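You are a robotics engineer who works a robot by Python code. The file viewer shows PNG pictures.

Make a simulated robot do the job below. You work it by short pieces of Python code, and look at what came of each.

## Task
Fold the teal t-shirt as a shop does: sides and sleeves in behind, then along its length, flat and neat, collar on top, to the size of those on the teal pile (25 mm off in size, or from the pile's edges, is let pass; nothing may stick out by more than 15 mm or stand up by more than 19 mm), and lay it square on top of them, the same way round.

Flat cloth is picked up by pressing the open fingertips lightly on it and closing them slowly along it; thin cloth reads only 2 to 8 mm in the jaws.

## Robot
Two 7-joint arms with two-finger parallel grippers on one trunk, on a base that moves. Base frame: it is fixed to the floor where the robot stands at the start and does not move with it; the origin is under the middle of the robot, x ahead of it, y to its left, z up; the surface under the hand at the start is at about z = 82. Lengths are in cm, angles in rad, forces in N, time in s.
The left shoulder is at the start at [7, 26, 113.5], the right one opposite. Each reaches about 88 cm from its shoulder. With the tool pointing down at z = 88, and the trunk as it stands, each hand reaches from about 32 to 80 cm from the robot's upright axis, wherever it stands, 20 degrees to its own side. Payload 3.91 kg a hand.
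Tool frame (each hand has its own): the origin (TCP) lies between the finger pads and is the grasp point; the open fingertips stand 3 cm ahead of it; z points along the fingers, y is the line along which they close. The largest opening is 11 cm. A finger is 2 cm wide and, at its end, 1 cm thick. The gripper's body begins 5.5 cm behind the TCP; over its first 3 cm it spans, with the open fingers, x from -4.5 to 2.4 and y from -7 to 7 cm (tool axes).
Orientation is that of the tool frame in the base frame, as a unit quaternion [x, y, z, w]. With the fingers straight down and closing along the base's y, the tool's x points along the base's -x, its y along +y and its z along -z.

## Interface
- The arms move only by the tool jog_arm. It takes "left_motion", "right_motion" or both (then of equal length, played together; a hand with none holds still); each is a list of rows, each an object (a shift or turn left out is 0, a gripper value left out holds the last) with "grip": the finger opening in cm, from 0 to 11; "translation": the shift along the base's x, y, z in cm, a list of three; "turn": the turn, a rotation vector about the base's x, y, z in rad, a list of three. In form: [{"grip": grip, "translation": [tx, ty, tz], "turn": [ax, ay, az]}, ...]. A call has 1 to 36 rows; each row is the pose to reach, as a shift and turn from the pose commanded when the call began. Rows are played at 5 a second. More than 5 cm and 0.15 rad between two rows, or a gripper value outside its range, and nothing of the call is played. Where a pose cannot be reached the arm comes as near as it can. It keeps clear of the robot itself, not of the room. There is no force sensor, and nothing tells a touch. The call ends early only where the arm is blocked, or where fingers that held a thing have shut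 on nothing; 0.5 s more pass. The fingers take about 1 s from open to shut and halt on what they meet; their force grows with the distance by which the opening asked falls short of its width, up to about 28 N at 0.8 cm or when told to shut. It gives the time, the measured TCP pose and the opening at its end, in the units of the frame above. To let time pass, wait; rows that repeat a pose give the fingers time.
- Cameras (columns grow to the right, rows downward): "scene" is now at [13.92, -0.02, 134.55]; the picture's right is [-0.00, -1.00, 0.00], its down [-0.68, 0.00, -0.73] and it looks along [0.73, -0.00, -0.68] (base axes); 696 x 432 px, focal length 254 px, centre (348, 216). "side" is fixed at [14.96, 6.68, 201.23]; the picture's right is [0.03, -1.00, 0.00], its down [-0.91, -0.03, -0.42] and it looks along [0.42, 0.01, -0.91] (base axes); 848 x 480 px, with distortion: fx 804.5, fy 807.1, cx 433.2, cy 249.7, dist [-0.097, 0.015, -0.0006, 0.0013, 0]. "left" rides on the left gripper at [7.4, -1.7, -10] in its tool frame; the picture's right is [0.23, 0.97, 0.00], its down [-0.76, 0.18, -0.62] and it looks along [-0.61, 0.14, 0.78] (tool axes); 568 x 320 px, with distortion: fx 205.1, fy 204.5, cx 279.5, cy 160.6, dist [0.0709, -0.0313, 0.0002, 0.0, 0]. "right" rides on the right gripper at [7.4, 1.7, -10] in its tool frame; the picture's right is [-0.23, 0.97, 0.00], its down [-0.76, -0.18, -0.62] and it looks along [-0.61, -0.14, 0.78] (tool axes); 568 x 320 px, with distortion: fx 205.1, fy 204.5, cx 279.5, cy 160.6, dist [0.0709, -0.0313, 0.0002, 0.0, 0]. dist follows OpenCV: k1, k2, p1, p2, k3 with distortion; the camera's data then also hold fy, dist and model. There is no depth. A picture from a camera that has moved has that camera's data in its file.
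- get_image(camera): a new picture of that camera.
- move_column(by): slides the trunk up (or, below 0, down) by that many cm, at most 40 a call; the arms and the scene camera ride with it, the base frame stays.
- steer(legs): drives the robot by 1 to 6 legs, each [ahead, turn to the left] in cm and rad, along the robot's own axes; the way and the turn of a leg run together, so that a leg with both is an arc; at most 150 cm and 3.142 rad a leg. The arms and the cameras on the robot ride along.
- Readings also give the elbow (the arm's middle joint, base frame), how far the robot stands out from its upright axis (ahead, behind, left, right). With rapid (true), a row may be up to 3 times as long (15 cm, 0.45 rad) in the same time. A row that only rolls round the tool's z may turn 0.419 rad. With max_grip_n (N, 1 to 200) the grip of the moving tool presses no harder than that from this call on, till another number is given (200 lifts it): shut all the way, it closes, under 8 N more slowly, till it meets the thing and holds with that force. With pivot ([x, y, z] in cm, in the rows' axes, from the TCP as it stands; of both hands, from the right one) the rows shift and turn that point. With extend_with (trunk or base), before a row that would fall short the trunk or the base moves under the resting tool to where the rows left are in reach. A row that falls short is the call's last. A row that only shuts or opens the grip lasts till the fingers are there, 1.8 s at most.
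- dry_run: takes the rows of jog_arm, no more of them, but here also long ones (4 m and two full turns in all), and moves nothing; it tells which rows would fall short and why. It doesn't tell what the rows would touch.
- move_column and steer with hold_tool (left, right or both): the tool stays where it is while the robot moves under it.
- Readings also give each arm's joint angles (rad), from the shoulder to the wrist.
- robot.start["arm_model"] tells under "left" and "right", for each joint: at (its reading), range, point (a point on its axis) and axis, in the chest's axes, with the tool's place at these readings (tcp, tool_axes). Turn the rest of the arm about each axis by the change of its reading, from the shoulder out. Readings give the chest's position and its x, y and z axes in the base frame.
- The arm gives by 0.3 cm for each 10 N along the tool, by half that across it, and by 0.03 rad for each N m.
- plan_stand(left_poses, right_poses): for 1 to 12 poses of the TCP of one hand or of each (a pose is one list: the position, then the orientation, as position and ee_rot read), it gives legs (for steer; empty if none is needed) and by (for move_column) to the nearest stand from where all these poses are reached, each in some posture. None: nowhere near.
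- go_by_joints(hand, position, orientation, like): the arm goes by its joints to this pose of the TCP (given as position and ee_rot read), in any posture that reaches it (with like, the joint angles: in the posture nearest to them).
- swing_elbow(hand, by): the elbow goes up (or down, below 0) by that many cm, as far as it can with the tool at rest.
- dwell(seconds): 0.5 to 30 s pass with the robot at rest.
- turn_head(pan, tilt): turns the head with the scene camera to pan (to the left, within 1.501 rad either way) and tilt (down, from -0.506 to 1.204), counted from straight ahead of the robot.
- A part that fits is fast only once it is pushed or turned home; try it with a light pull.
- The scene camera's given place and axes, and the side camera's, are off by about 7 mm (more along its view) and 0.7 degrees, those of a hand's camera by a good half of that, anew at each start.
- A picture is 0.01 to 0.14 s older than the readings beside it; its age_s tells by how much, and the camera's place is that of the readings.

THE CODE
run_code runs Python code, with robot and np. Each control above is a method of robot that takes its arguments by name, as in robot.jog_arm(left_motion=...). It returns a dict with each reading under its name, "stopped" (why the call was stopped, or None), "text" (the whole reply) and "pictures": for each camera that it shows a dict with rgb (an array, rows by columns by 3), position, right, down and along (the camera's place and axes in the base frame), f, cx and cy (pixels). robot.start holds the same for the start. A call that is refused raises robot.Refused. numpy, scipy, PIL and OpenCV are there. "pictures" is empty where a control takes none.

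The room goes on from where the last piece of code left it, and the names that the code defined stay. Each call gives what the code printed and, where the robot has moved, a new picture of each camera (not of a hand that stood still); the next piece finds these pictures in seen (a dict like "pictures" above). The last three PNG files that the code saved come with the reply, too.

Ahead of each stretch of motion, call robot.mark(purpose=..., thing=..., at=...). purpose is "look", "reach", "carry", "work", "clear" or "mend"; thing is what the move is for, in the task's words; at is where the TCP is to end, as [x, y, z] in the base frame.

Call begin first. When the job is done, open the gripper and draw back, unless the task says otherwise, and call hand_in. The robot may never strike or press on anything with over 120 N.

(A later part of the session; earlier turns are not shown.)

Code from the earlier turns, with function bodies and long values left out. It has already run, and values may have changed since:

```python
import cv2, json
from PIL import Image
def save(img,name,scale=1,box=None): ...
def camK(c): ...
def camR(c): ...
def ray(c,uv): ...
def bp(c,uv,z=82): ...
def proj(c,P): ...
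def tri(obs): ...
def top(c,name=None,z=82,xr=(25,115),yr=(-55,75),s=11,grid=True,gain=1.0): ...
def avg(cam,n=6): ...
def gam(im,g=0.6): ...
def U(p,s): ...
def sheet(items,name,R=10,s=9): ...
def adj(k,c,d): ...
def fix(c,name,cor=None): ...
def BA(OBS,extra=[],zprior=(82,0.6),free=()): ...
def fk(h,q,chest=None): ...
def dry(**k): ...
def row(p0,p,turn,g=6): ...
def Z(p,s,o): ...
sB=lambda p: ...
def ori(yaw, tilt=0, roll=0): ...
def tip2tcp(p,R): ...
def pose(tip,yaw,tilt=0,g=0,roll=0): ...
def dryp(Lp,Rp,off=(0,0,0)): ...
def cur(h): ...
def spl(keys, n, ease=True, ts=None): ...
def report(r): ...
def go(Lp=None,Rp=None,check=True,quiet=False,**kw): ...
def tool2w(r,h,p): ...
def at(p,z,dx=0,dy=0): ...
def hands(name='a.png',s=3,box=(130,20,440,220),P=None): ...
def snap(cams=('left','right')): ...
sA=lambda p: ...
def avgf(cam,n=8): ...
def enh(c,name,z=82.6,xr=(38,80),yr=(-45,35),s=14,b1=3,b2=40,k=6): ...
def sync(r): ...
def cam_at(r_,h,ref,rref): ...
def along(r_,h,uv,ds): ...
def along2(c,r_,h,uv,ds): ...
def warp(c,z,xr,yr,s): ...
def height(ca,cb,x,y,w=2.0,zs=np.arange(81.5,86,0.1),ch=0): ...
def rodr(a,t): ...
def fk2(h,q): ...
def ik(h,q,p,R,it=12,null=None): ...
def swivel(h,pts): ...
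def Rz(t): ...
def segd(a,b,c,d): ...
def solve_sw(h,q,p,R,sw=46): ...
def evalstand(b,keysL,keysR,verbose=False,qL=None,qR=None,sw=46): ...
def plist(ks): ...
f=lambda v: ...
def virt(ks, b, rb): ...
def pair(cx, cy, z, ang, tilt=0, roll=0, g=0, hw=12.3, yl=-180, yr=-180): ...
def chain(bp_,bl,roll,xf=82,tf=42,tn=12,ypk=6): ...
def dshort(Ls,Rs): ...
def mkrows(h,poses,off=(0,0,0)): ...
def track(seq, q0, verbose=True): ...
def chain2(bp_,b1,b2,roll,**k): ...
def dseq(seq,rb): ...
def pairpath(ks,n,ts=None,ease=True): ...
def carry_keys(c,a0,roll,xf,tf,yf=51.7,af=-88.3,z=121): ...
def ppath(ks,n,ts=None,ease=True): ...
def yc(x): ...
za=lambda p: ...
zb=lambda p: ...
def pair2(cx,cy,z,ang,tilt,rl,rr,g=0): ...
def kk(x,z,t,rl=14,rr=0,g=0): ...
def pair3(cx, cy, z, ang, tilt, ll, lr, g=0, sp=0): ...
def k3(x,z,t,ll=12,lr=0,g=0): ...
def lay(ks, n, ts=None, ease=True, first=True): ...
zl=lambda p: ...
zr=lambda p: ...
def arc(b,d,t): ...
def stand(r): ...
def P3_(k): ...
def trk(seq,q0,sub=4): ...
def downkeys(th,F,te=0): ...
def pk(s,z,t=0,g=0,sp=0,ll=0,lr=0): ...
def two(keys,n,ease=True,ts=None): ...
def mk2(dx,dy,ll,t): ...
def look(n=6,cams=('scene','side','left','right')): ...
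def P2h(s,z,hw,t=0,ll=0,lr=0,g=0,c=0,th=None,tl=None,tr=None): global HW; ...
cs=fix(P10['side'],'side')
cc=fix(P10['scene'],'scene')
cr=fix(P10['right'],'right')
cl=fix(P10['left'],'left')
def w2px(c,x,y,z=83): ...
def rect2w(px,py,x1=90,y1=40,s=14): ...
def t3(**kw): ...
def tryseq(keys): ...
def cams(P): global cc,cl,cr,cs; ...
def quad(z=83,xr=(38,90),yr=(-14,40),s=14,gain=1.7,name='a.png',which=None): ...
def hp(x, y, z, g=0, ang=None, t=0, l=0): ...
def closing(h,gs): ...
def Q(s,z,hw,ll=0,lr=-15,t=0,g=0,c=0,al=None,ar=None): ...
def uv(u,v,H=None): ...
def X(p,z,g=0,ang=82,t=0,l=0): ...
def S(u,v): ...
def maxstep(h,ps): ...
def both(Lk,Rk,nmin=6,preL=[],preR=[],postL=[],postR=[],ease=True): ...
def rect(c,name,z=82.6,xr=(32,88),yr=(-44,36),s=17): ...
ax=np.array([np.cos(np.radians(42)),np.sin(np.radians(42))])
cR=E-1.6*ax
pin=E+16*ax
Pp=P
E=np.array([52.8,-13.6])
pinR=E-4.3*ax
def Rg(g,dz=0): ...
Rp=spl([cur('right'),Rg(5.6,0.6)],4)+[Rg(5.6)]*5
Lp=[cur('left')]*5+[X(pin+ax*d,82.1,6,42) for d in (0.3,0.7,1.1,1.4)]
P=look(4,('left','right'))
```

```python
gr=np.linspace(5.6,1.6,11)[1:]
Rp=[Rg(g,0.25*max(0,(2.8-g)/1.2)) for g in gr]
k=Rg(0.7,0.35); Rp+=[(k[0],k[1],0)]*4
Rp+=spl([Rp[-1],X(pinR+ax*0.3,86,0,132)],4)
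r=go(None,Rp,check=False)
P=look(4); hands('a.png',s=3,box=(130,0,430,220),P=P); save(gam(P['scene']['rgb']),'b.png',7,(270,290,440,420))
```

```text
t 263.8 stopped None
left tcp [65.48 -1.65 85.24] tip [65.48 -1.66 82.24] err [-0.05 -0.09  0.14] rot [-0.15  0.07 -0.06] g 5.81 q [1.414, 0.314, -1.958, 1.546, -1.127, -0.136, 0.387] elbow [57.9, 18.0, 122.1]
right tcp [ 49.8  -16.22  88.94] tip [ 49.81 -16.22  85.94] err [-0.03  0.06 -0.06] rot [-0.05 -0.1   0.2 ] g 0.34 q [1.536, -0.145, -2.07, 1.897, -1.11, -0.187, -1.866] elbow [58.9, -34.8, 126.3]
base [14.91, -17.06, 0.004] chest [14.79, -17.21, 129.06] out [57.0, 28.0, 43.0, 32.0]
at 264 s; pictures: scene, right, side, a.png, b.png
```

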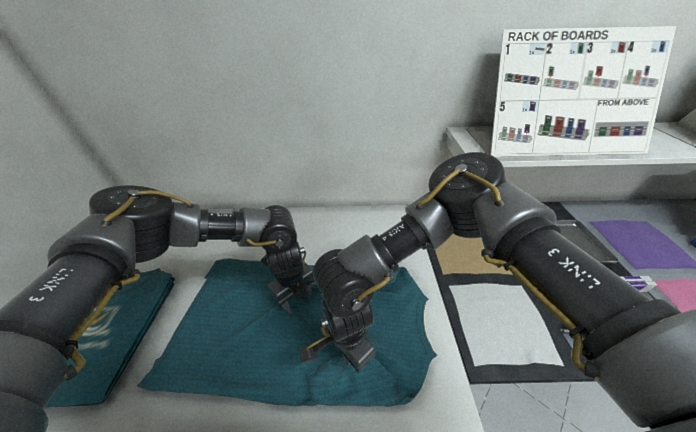

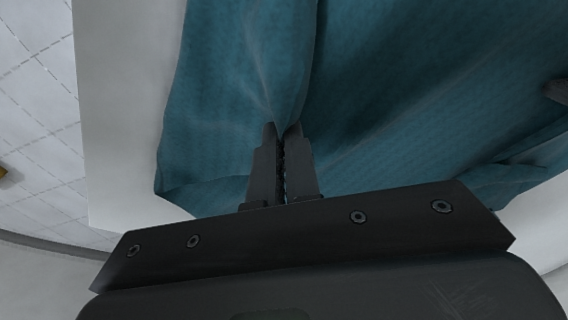

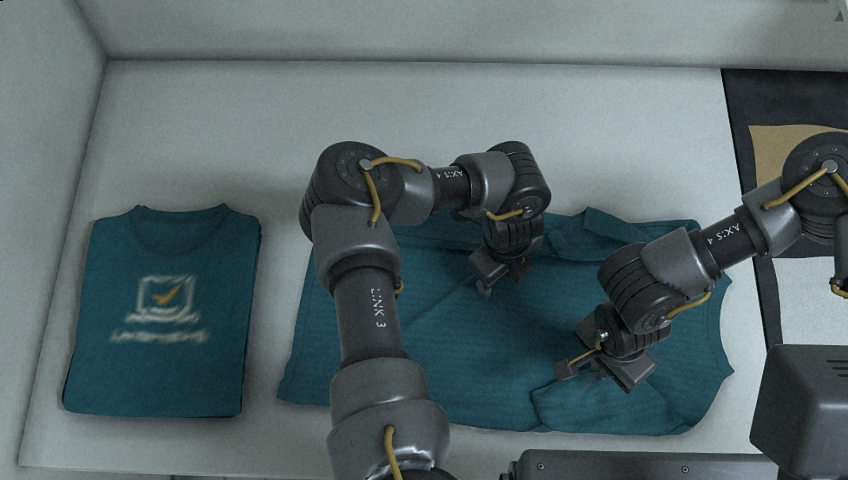

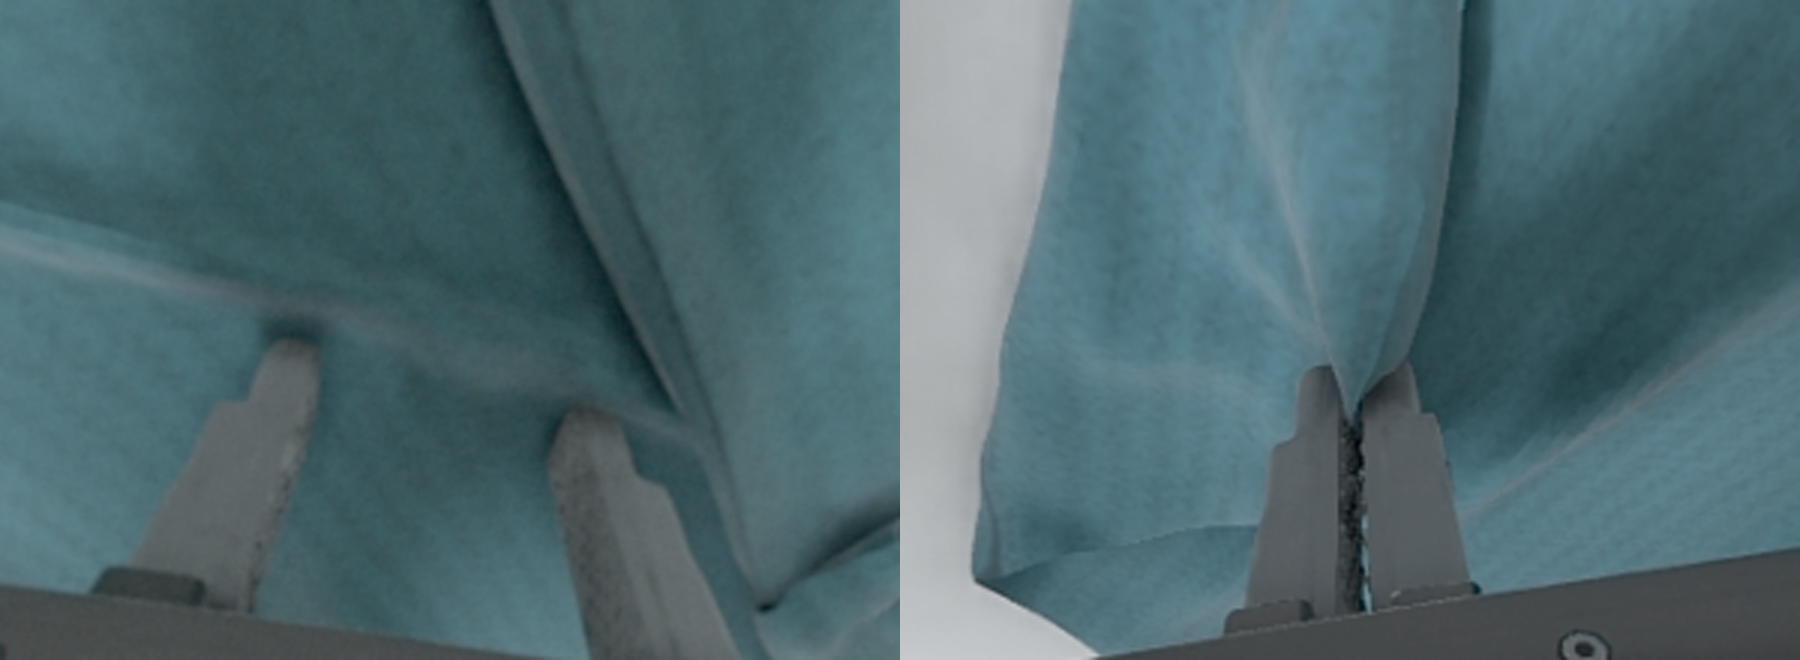

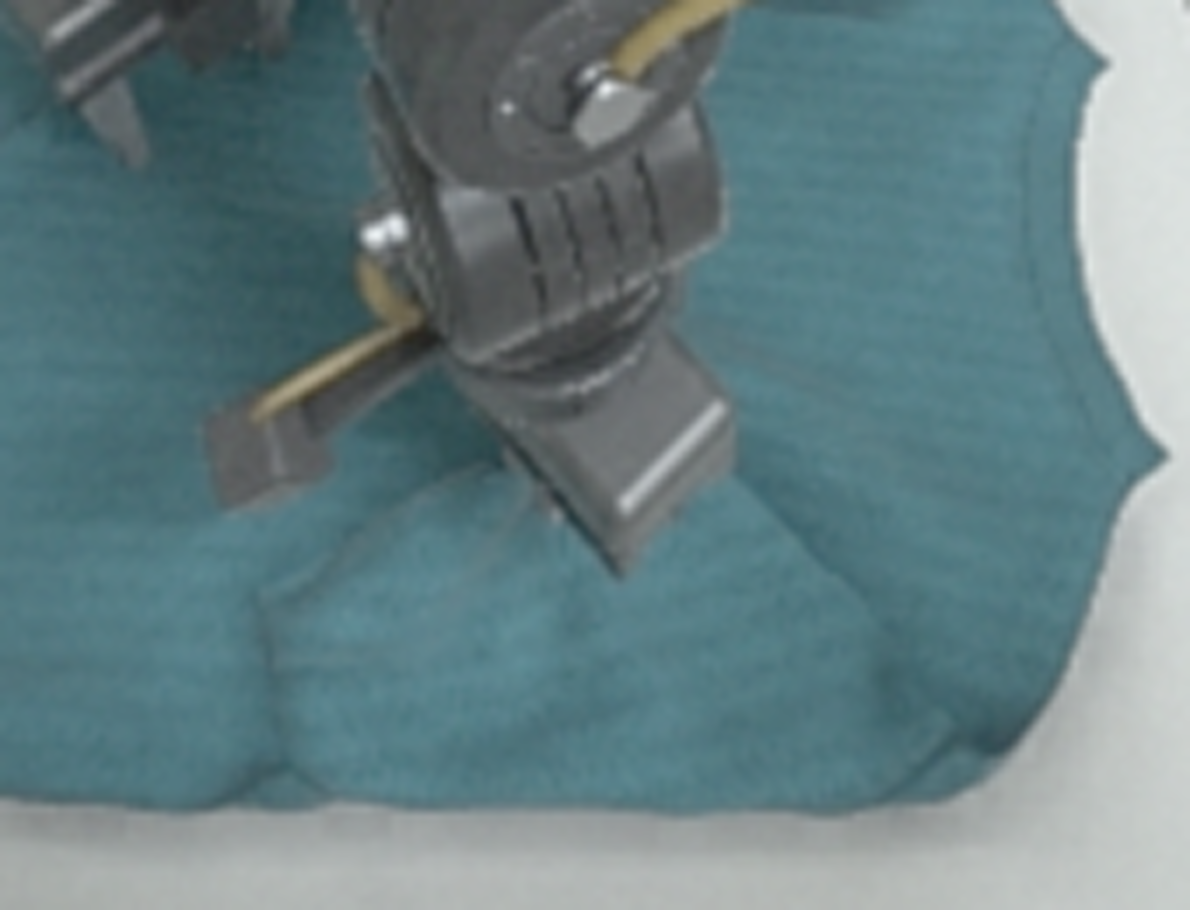

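```python
pre=[X(pin+ax*0.7,82.1,6,42),X(pin,82.1,6,42),X(pin,82.8,6,42)]
Lp,_=both([X(pin+[-0.5,1],86,6,44),X((53,20),89,5,70),X((46,30),86.5,4,84)],None,12,preL=pre)
r=go(Lp,None)
P=look(5); cams(P); save(gam(P['left']['rgb']),'a.png',6,(190,50,400,210)); rect(cs,'b.png'); rect(cl,'c.png',82.6,(38,62),(14,38),35)
```

```text
t 268.3 stopped None
left tcp [45.93 30.01 89.42] tip [45.93 30.   86.42] err [-0.07  0.01 -0.08] rot [-0.25 -0.07 -0.  ] g 3.94 q [1.436, 1.37, -1.983, 2.145, -1.11, -0.307, 0.597] elbow [31.6, 45.4, 126.5]
right tcp [ 49.81 -16.19  88.93] tip [ 49.82 -16.19  85.93] err [-0.02  0.09 -0.07] rot [-0.05 -0.1   0.2 ] g 0.34 q [1.536, -0.143, -2.072, 1.897, -1.11, -0.188, -1.866] elbow [58.9, -34.8, 126.3]
base [14.91, -17.06, 0.004] chest [14.85, -17.14, 129.12] out [51.0, 28.0, 70.0, 32.0]
at 268 s; pictures: scene, left, side, a.png, b.png, c.png
```

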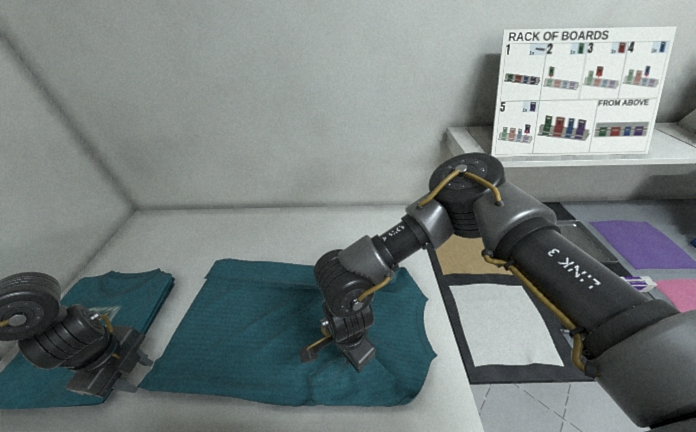

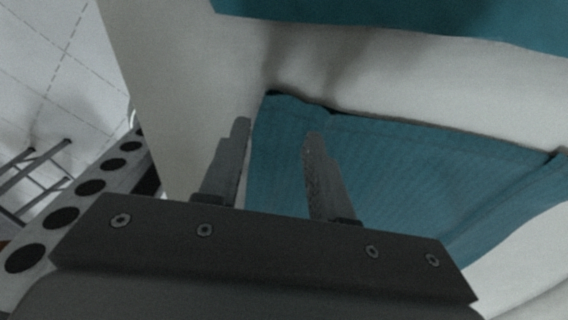

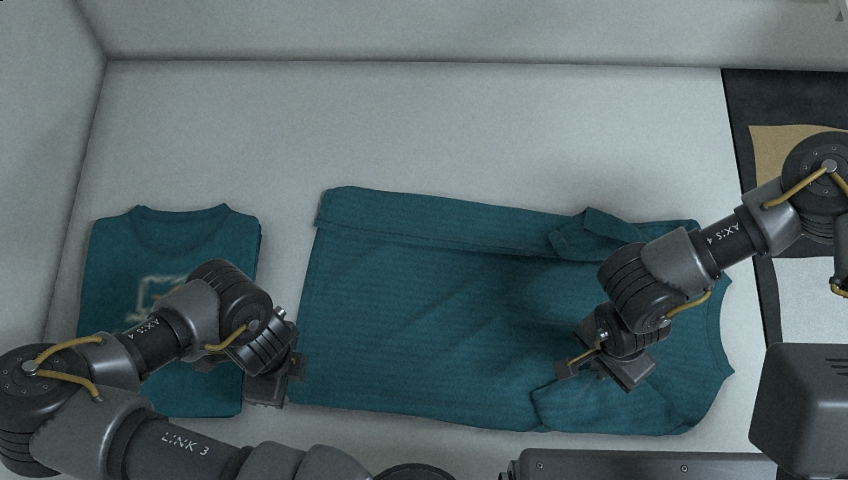

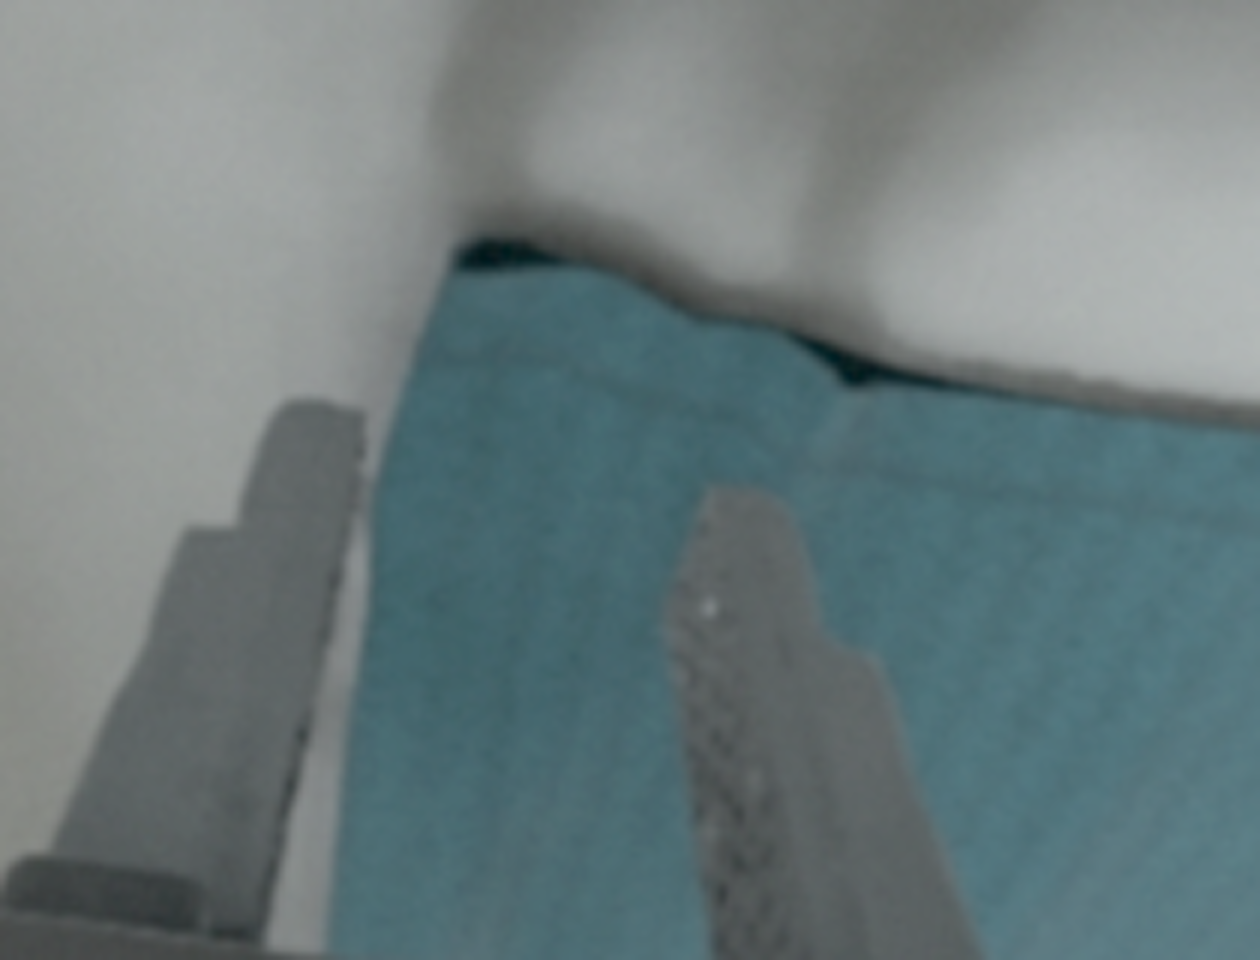

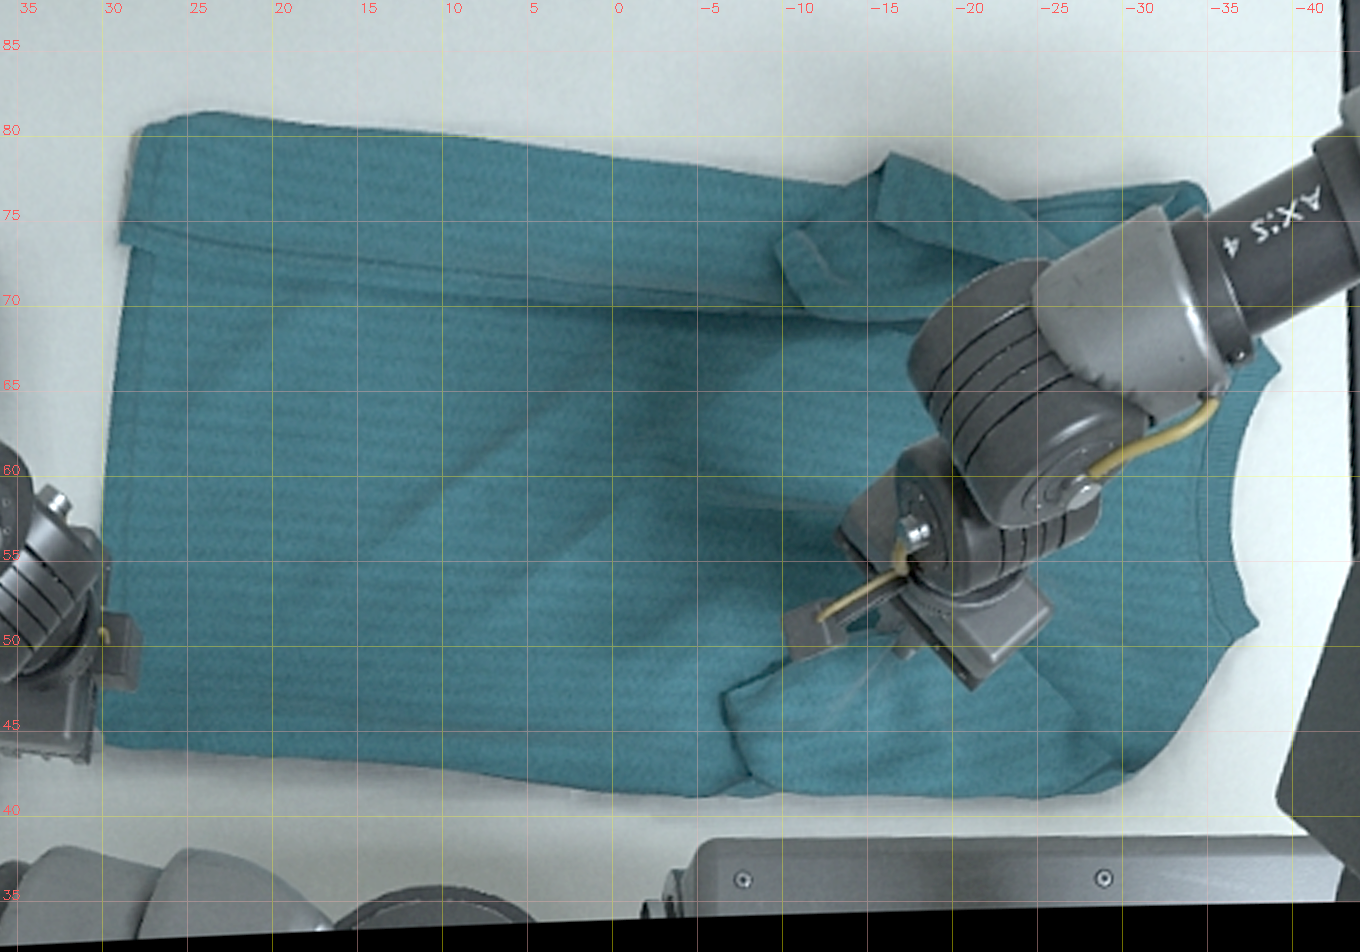

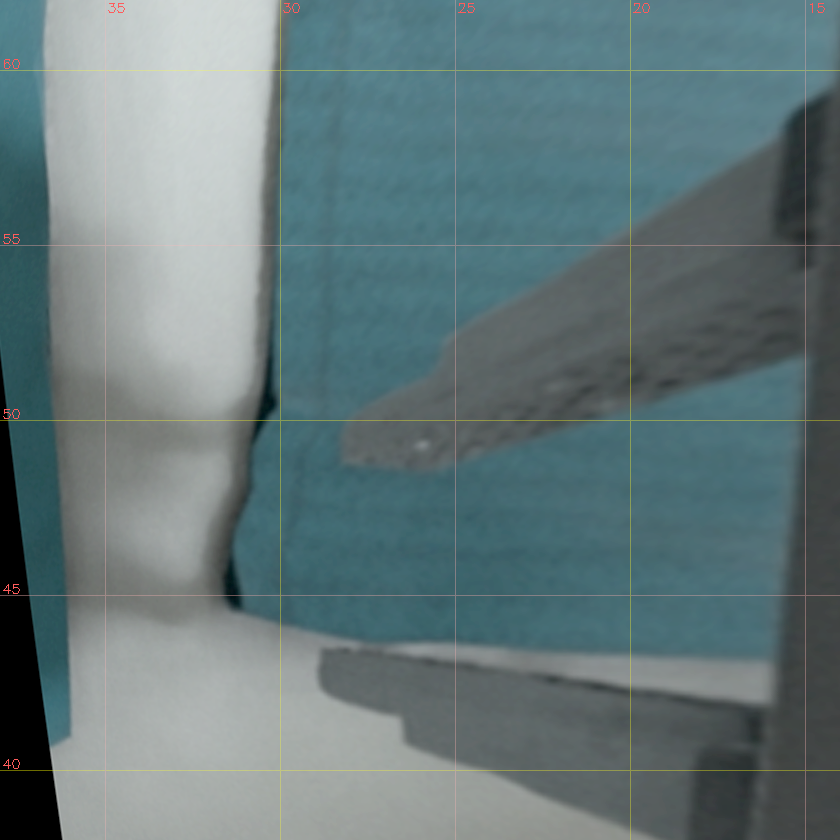

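```python
TH=84.3; A=np.array([np.cos(np.radians(TH)),np.sin(np.radians(TH))]); N=np.array([-A[1],A[0]]); H=np.array([65.4,29.2])
pinL=np.array([47.7,28.7])
def Lg(g,dz=0): return X(pinL+N*g/2,82.17-(g/2+0.5)*np.sin(np.radians(1.8))+dz,g,TH,t=-1.8)
Lp=spl([cur('left'),Lg(4.5,0.6)],4)+[Lg(4.5)]*2+[Lg(g) for g in np.linspace(4.5,1.5,8)[1:]]
k=Lg(0.7); Lp+=[(k[0],k[1],0)]*4
r=go(Lp,None)
P=look(4,('left',)); save(gam(P['left']['rgb']),'a.png',5,(170,30,420,210))
```

```text
t 271.8 stopped None
left tcp [47.16 28.7  85.23] tip [47.25 28.7  82.23] err [-0.1  -0.04  0.09] rot [0.09 0.01 0.03] g 0.54 q [1.365, 1.279, -2.061, 2.065, -0.941, -0.379, 0.572] elbow [34.4, 44.4, 124.9]
right tcp [ 49.79 -16.23  88.94] tip [ 49.8  -16.23  85.94] err [-0.04  0.05 -0.06] rot [-0.05 -0.1   0.2 ] g 0.34 q [1.536, -0.143, -2.07, 1.899, -1.11, -0.188, -1.864] elbow [58.9, -34.8, 126.3]
base [14.91, -17.06, 0.004] chest [14.81, -17.19, 129.07] out [51.0, 28.0, 69.0, 32.0]
at 272 s; pictures: scene, left, side, a.png
```

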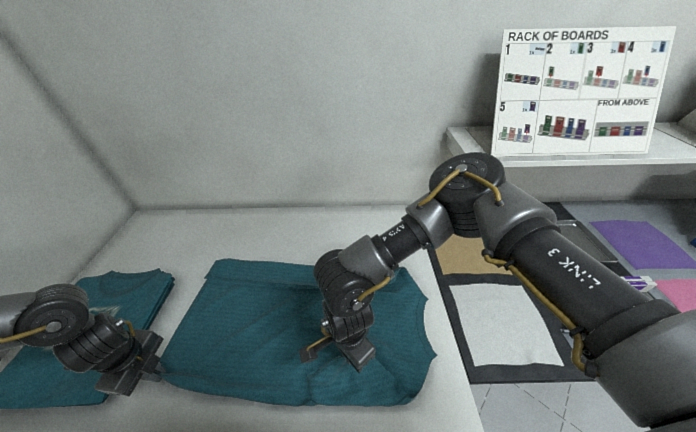

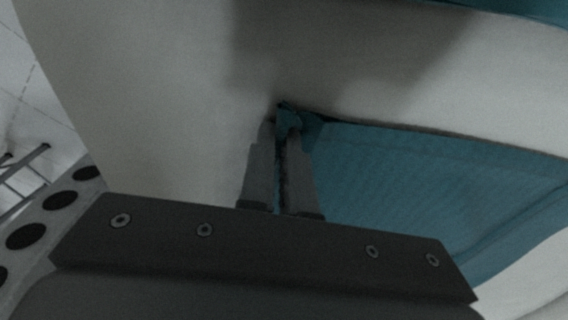

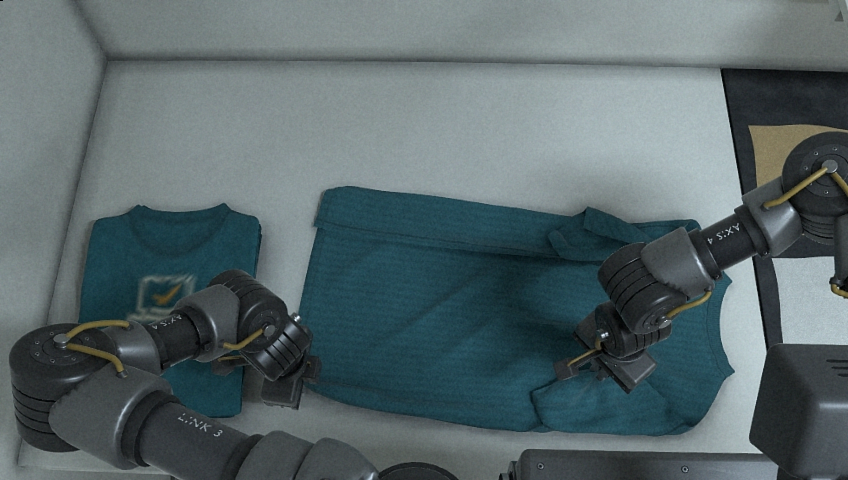

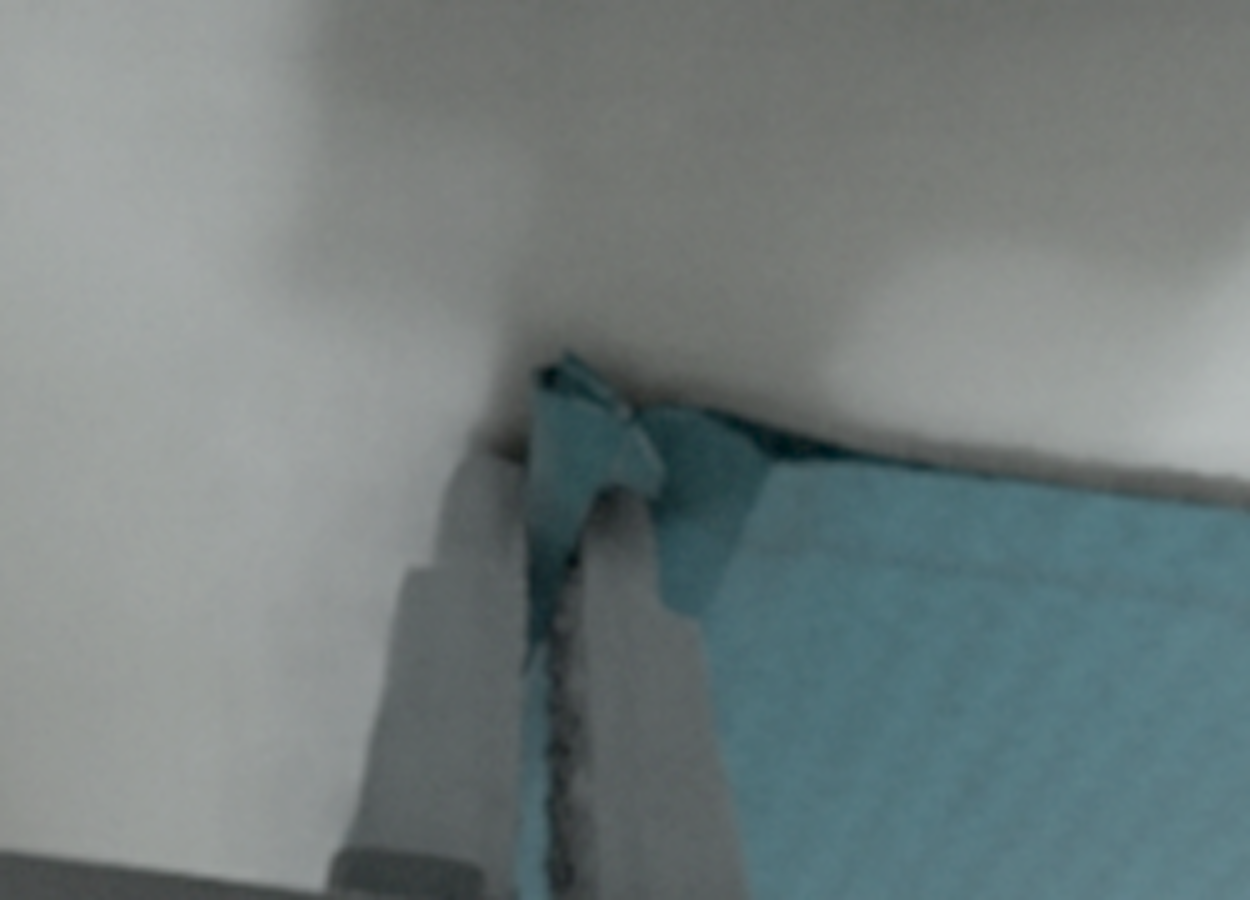

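```python
robot.mark(purpose='work',thing='teal t-shirt: fold the near side and sleeve onto the back',at=[64,-22,86.3])
Lk=[X(S(17.6,2.3),83.6,0,TH),X(S(16.6,2.3),84.8,0,TH),X(S(15,2.3),85.8,0,TH)]
Rk=[X(S(12.5,48),89.5,0,130),X(S(14.5,49.6),94,0,124),X(S(14.3,50.5),97.6,0,120)]
ts=[0,1,2,3]
r=go(spl([cur('left')]+Lk,11,True,ts),spl([cur('right')]+Rk,11,True,ts))
P=look(5); cams(P); hands('a.png',s=1.6,box=(0,0,568,320),P=P); rect(cs,'b.png'); save(gam(P['scene']['rgb']),'c.png',4,(120,230,460,432))
```

```text
t 275.0 stopped None
left tcp [50.22 28.38 88.71] tip [50.23 28.38 85.71] err [-0.03 -0.02 -0.09] rot [-0.09 -0.24 -0.14] g 0.58 q [1.461, 1.241, -2.004, 2.049, -1.096, -0.271, 0.642] elbow [36.2, 43.8, 126.2]
right tcp [ 46.08 -19.62 100.57] tip [ 46.08 -19.62  97.57] err [-0.08  0.01 -0.03] rot [0.  0.  0.1] g 0.34 q [1.78, -0.073, -1.873, 2.272, -1.194, -0.04, -1.354] elbow [58.9, -37.2, 136.0]
base [14.91, -17.06, 0.004] chest [14.87, -17.17, 129.09] out [52.0, 28.0, 68.0, 32.0]
at 278 s; pictures: scene, right, left, side, a.png, b.png, c.png
```

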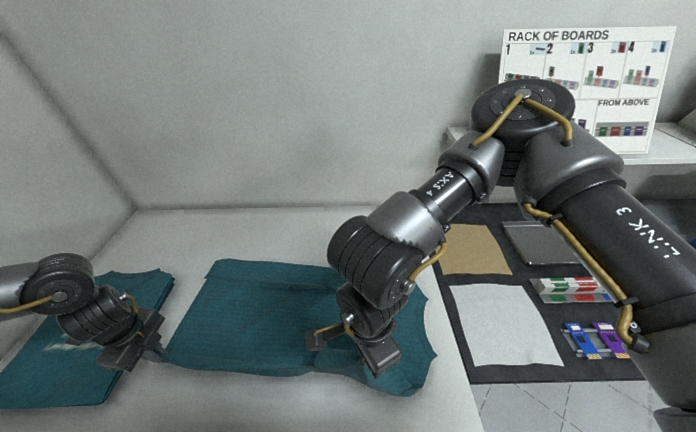

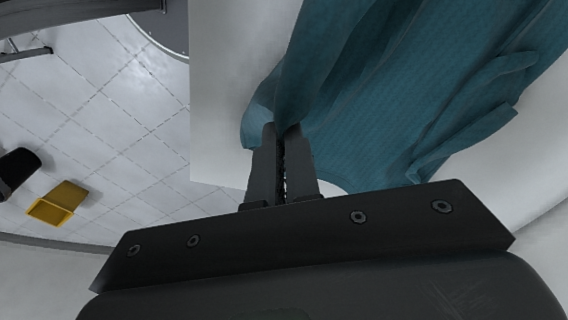

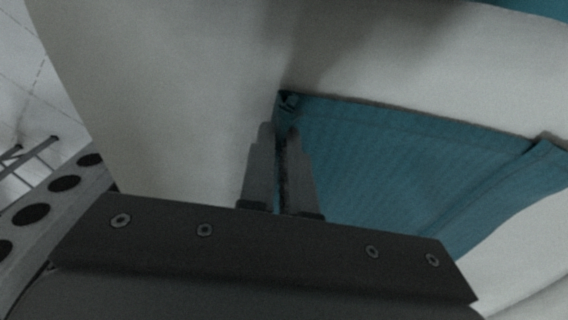

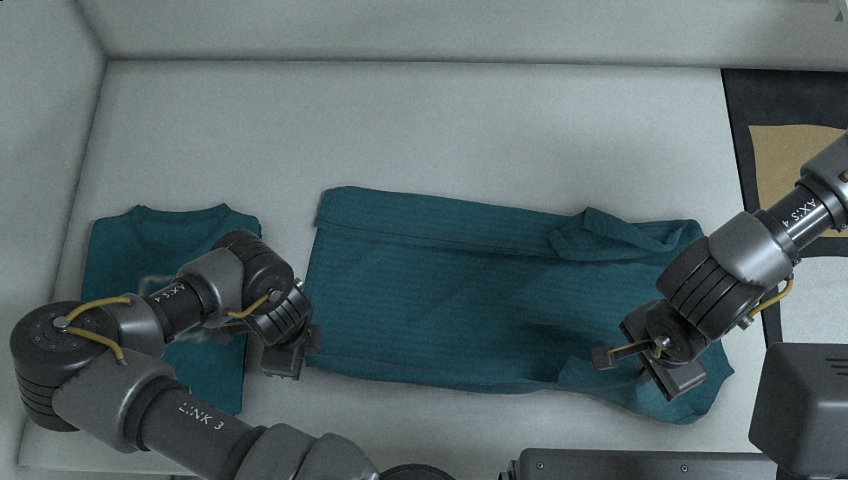

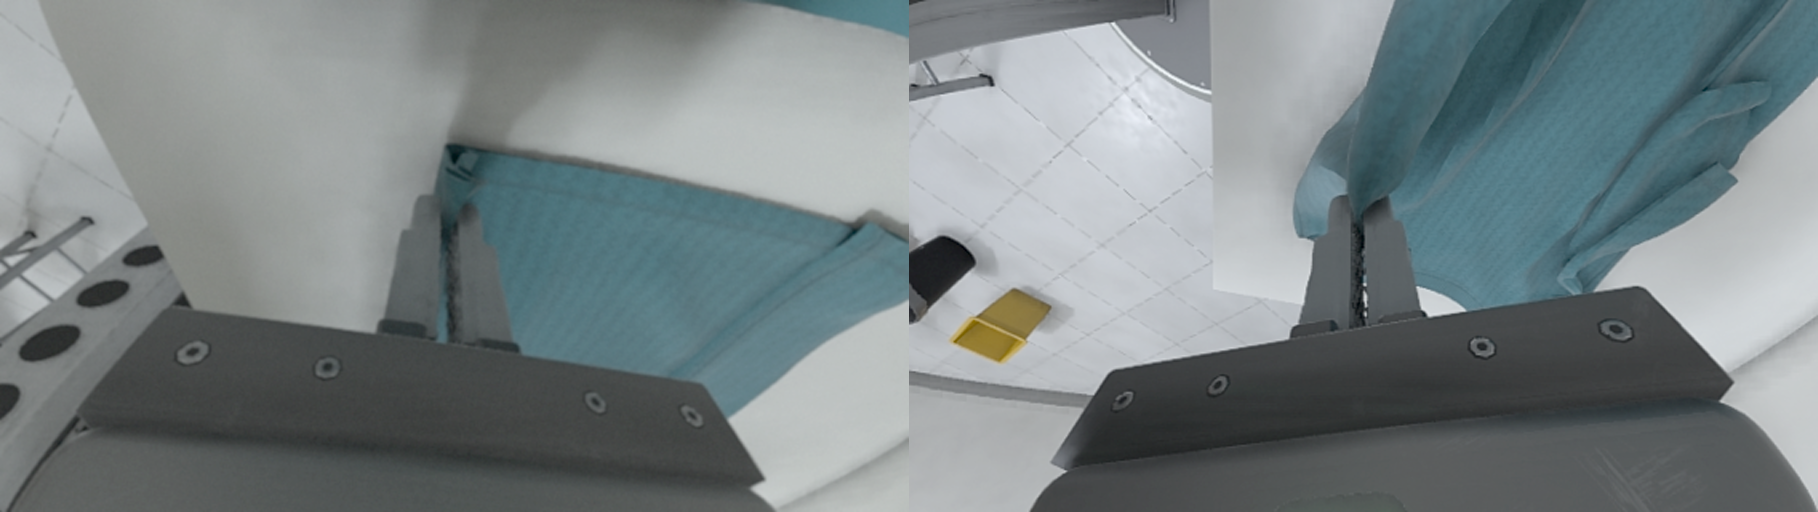

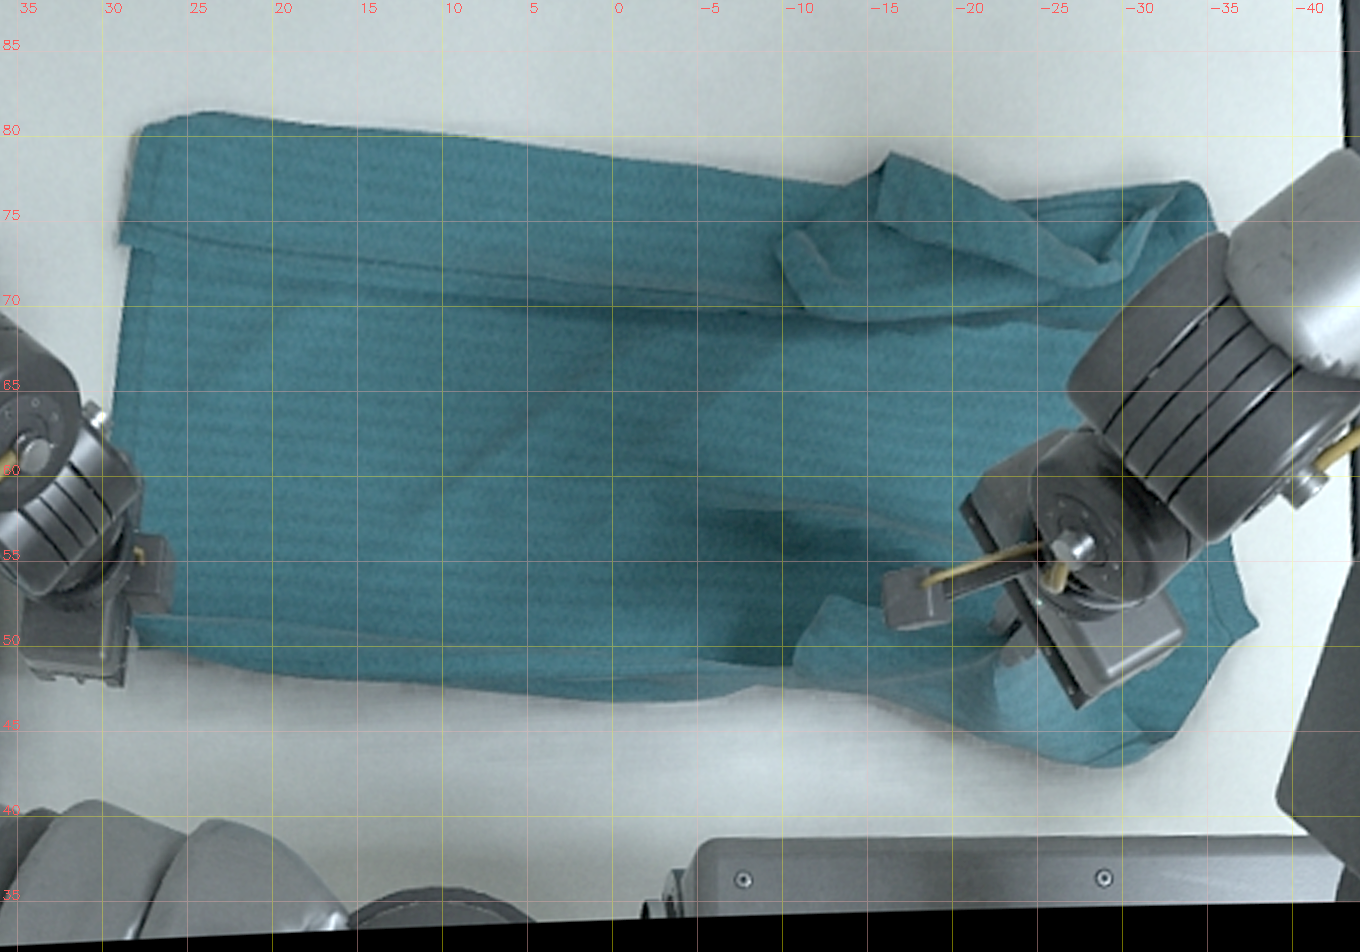

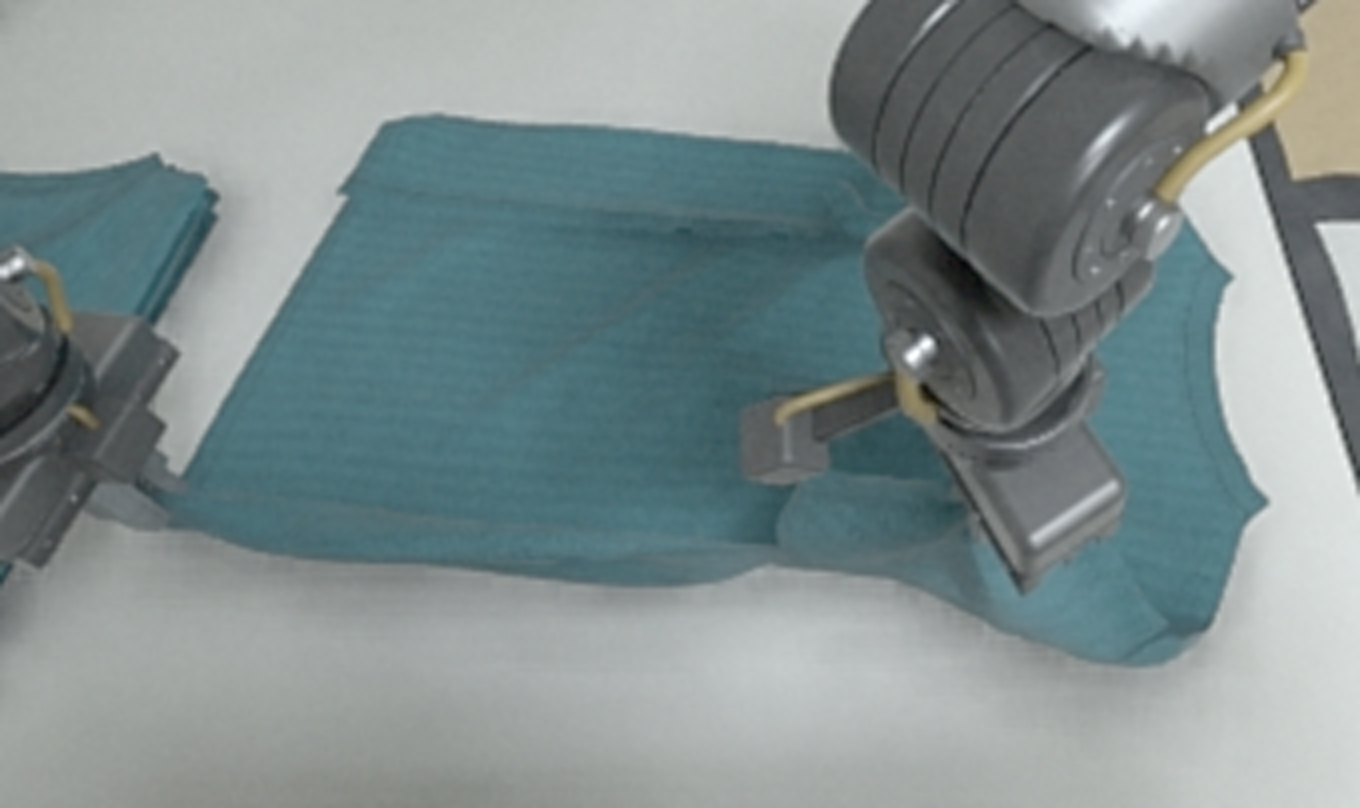

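```python
Lk=[X(S(13.6,2.2),85.9,0,TH),X(S(12.2,2.1),85.0,0,TH),X(S(11.0,2.1),83.8,0,TH)]
Rk=[X(S(9,50.3),96,0,119),X(S(3,50.2),90.8,0,118),X(S(-2.5,50.2),85.2,0,117)]
ts=[0,1,2,3]
r=go(spl([cur('left')]+Lk,12,True,ts),spl([cur('right')]+Rk,12,True,ts))
def rect2(c,name,z=82.8,ur=(-24,26),sr=(-5,75),s=17,gain=1.25,lines=(13.75,-13.75,0),ret=False):
    us=np.arange(ur[0],ur[1],1/s); ss=np.arange(sr[0],sr[1],1/s); Uu,Ss=np.meshgrid(us,ss,indexing='ij')
    W=H[None]-Ss.reshape(-1,1)*A+Uu.reshape(-1,1)*N
    uv_=proj(c,np.c_[W,np.full(len(W),z)]).reshape(Uu.shape+(2,)).astype(np.float32)
    im=gam(np.clip(cv2.remap(c['rgb'],uv_[...,0],uv_[...,1],cv2.INTER_CUBIC).astype(float)*gain,0,255).astype(np.uint8),0.7); ov=im.copy()
    for u in range(int(np.ceil(ur[0]/5)*5),int(ur[1])+1,5): cv2.line(ov,(0,int((u-ur[0])*s)),(im.shape[1],int((u-ur[0])*s)),(255,255,0),1)
    for v in range(int(np.ceil(sr[0]/5)*5),int(sr[1])+1,5): cv2.line(ov,(int((v-sr[0])*s),0),(int((v-sr[0])*s),im.shape[0]),(255,255,0),1)
    im=cv2.addWeighted(ov,0.2,im,0.8,0); ov=im.copy()
    for u in lines: cv2.line(ov,(0,int((u-ur[0])*s)),(im.shape[1],int((u-ur[0])*s)),(255,0,0),1)
    im=cv2.addWeighted(ov,0.6,im,0.4,0)
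    for u in range(int(np.ceil(ur[0]/5)*5),int(ur[1])+1,5): cv2.putText(im,str(u),(2,int((u-ur[0])*s)-2),0,0.45,(255,60,60),1)
    for v in range(int(np.ceil(sr[0]/5)*5),int(sr[1])+1,5): cv2.putText(im,str(v),(int((v-sr[0])*s)+2,12),0,0.45,(255,60,60),1)
    if name: Image.fromarray(im).save(name)
    if ret: return im
P=look(5); cams(P); hands('a.png',s=1.6,box=(0,0,568,320),P=P); rect2(cs,'b.png'); rect2(cc,'c.png')
```

```text
t 280.8 stopped None
left tcp [54.27 28.16 86.7 ] tip [54.28 28.16 83.7 ] err [ 0.02 -0.04 -0.1 ] rot [-0.09 -0.24 -0.14] g 0.58 q [1.417, 1.141, -1.984, 1.89, -1.052, -0.227, 0.595] elbow [39.4, 42.2, 125.1]
right tcp [ 62.88 -20.99  88.16] tip [ 62.89 -20.98  85.16] err [-0.02  0.01 -0.04] rot [ 0.23 -0.28  0.07] g 0.34 q [1.541, 0.026, -2.086, 1.569, -1.051, -0.031, -2.063] elbow [59.8, -41.2, 126.5]
base [14.91, -17.06, 0.004] chest [14.88, -17.19, 129.09] out [54.0, 28.0, 67.0, 33.0]
at 281 s; pictures: scene, right, left, side, a.png, b.png, c.png
```

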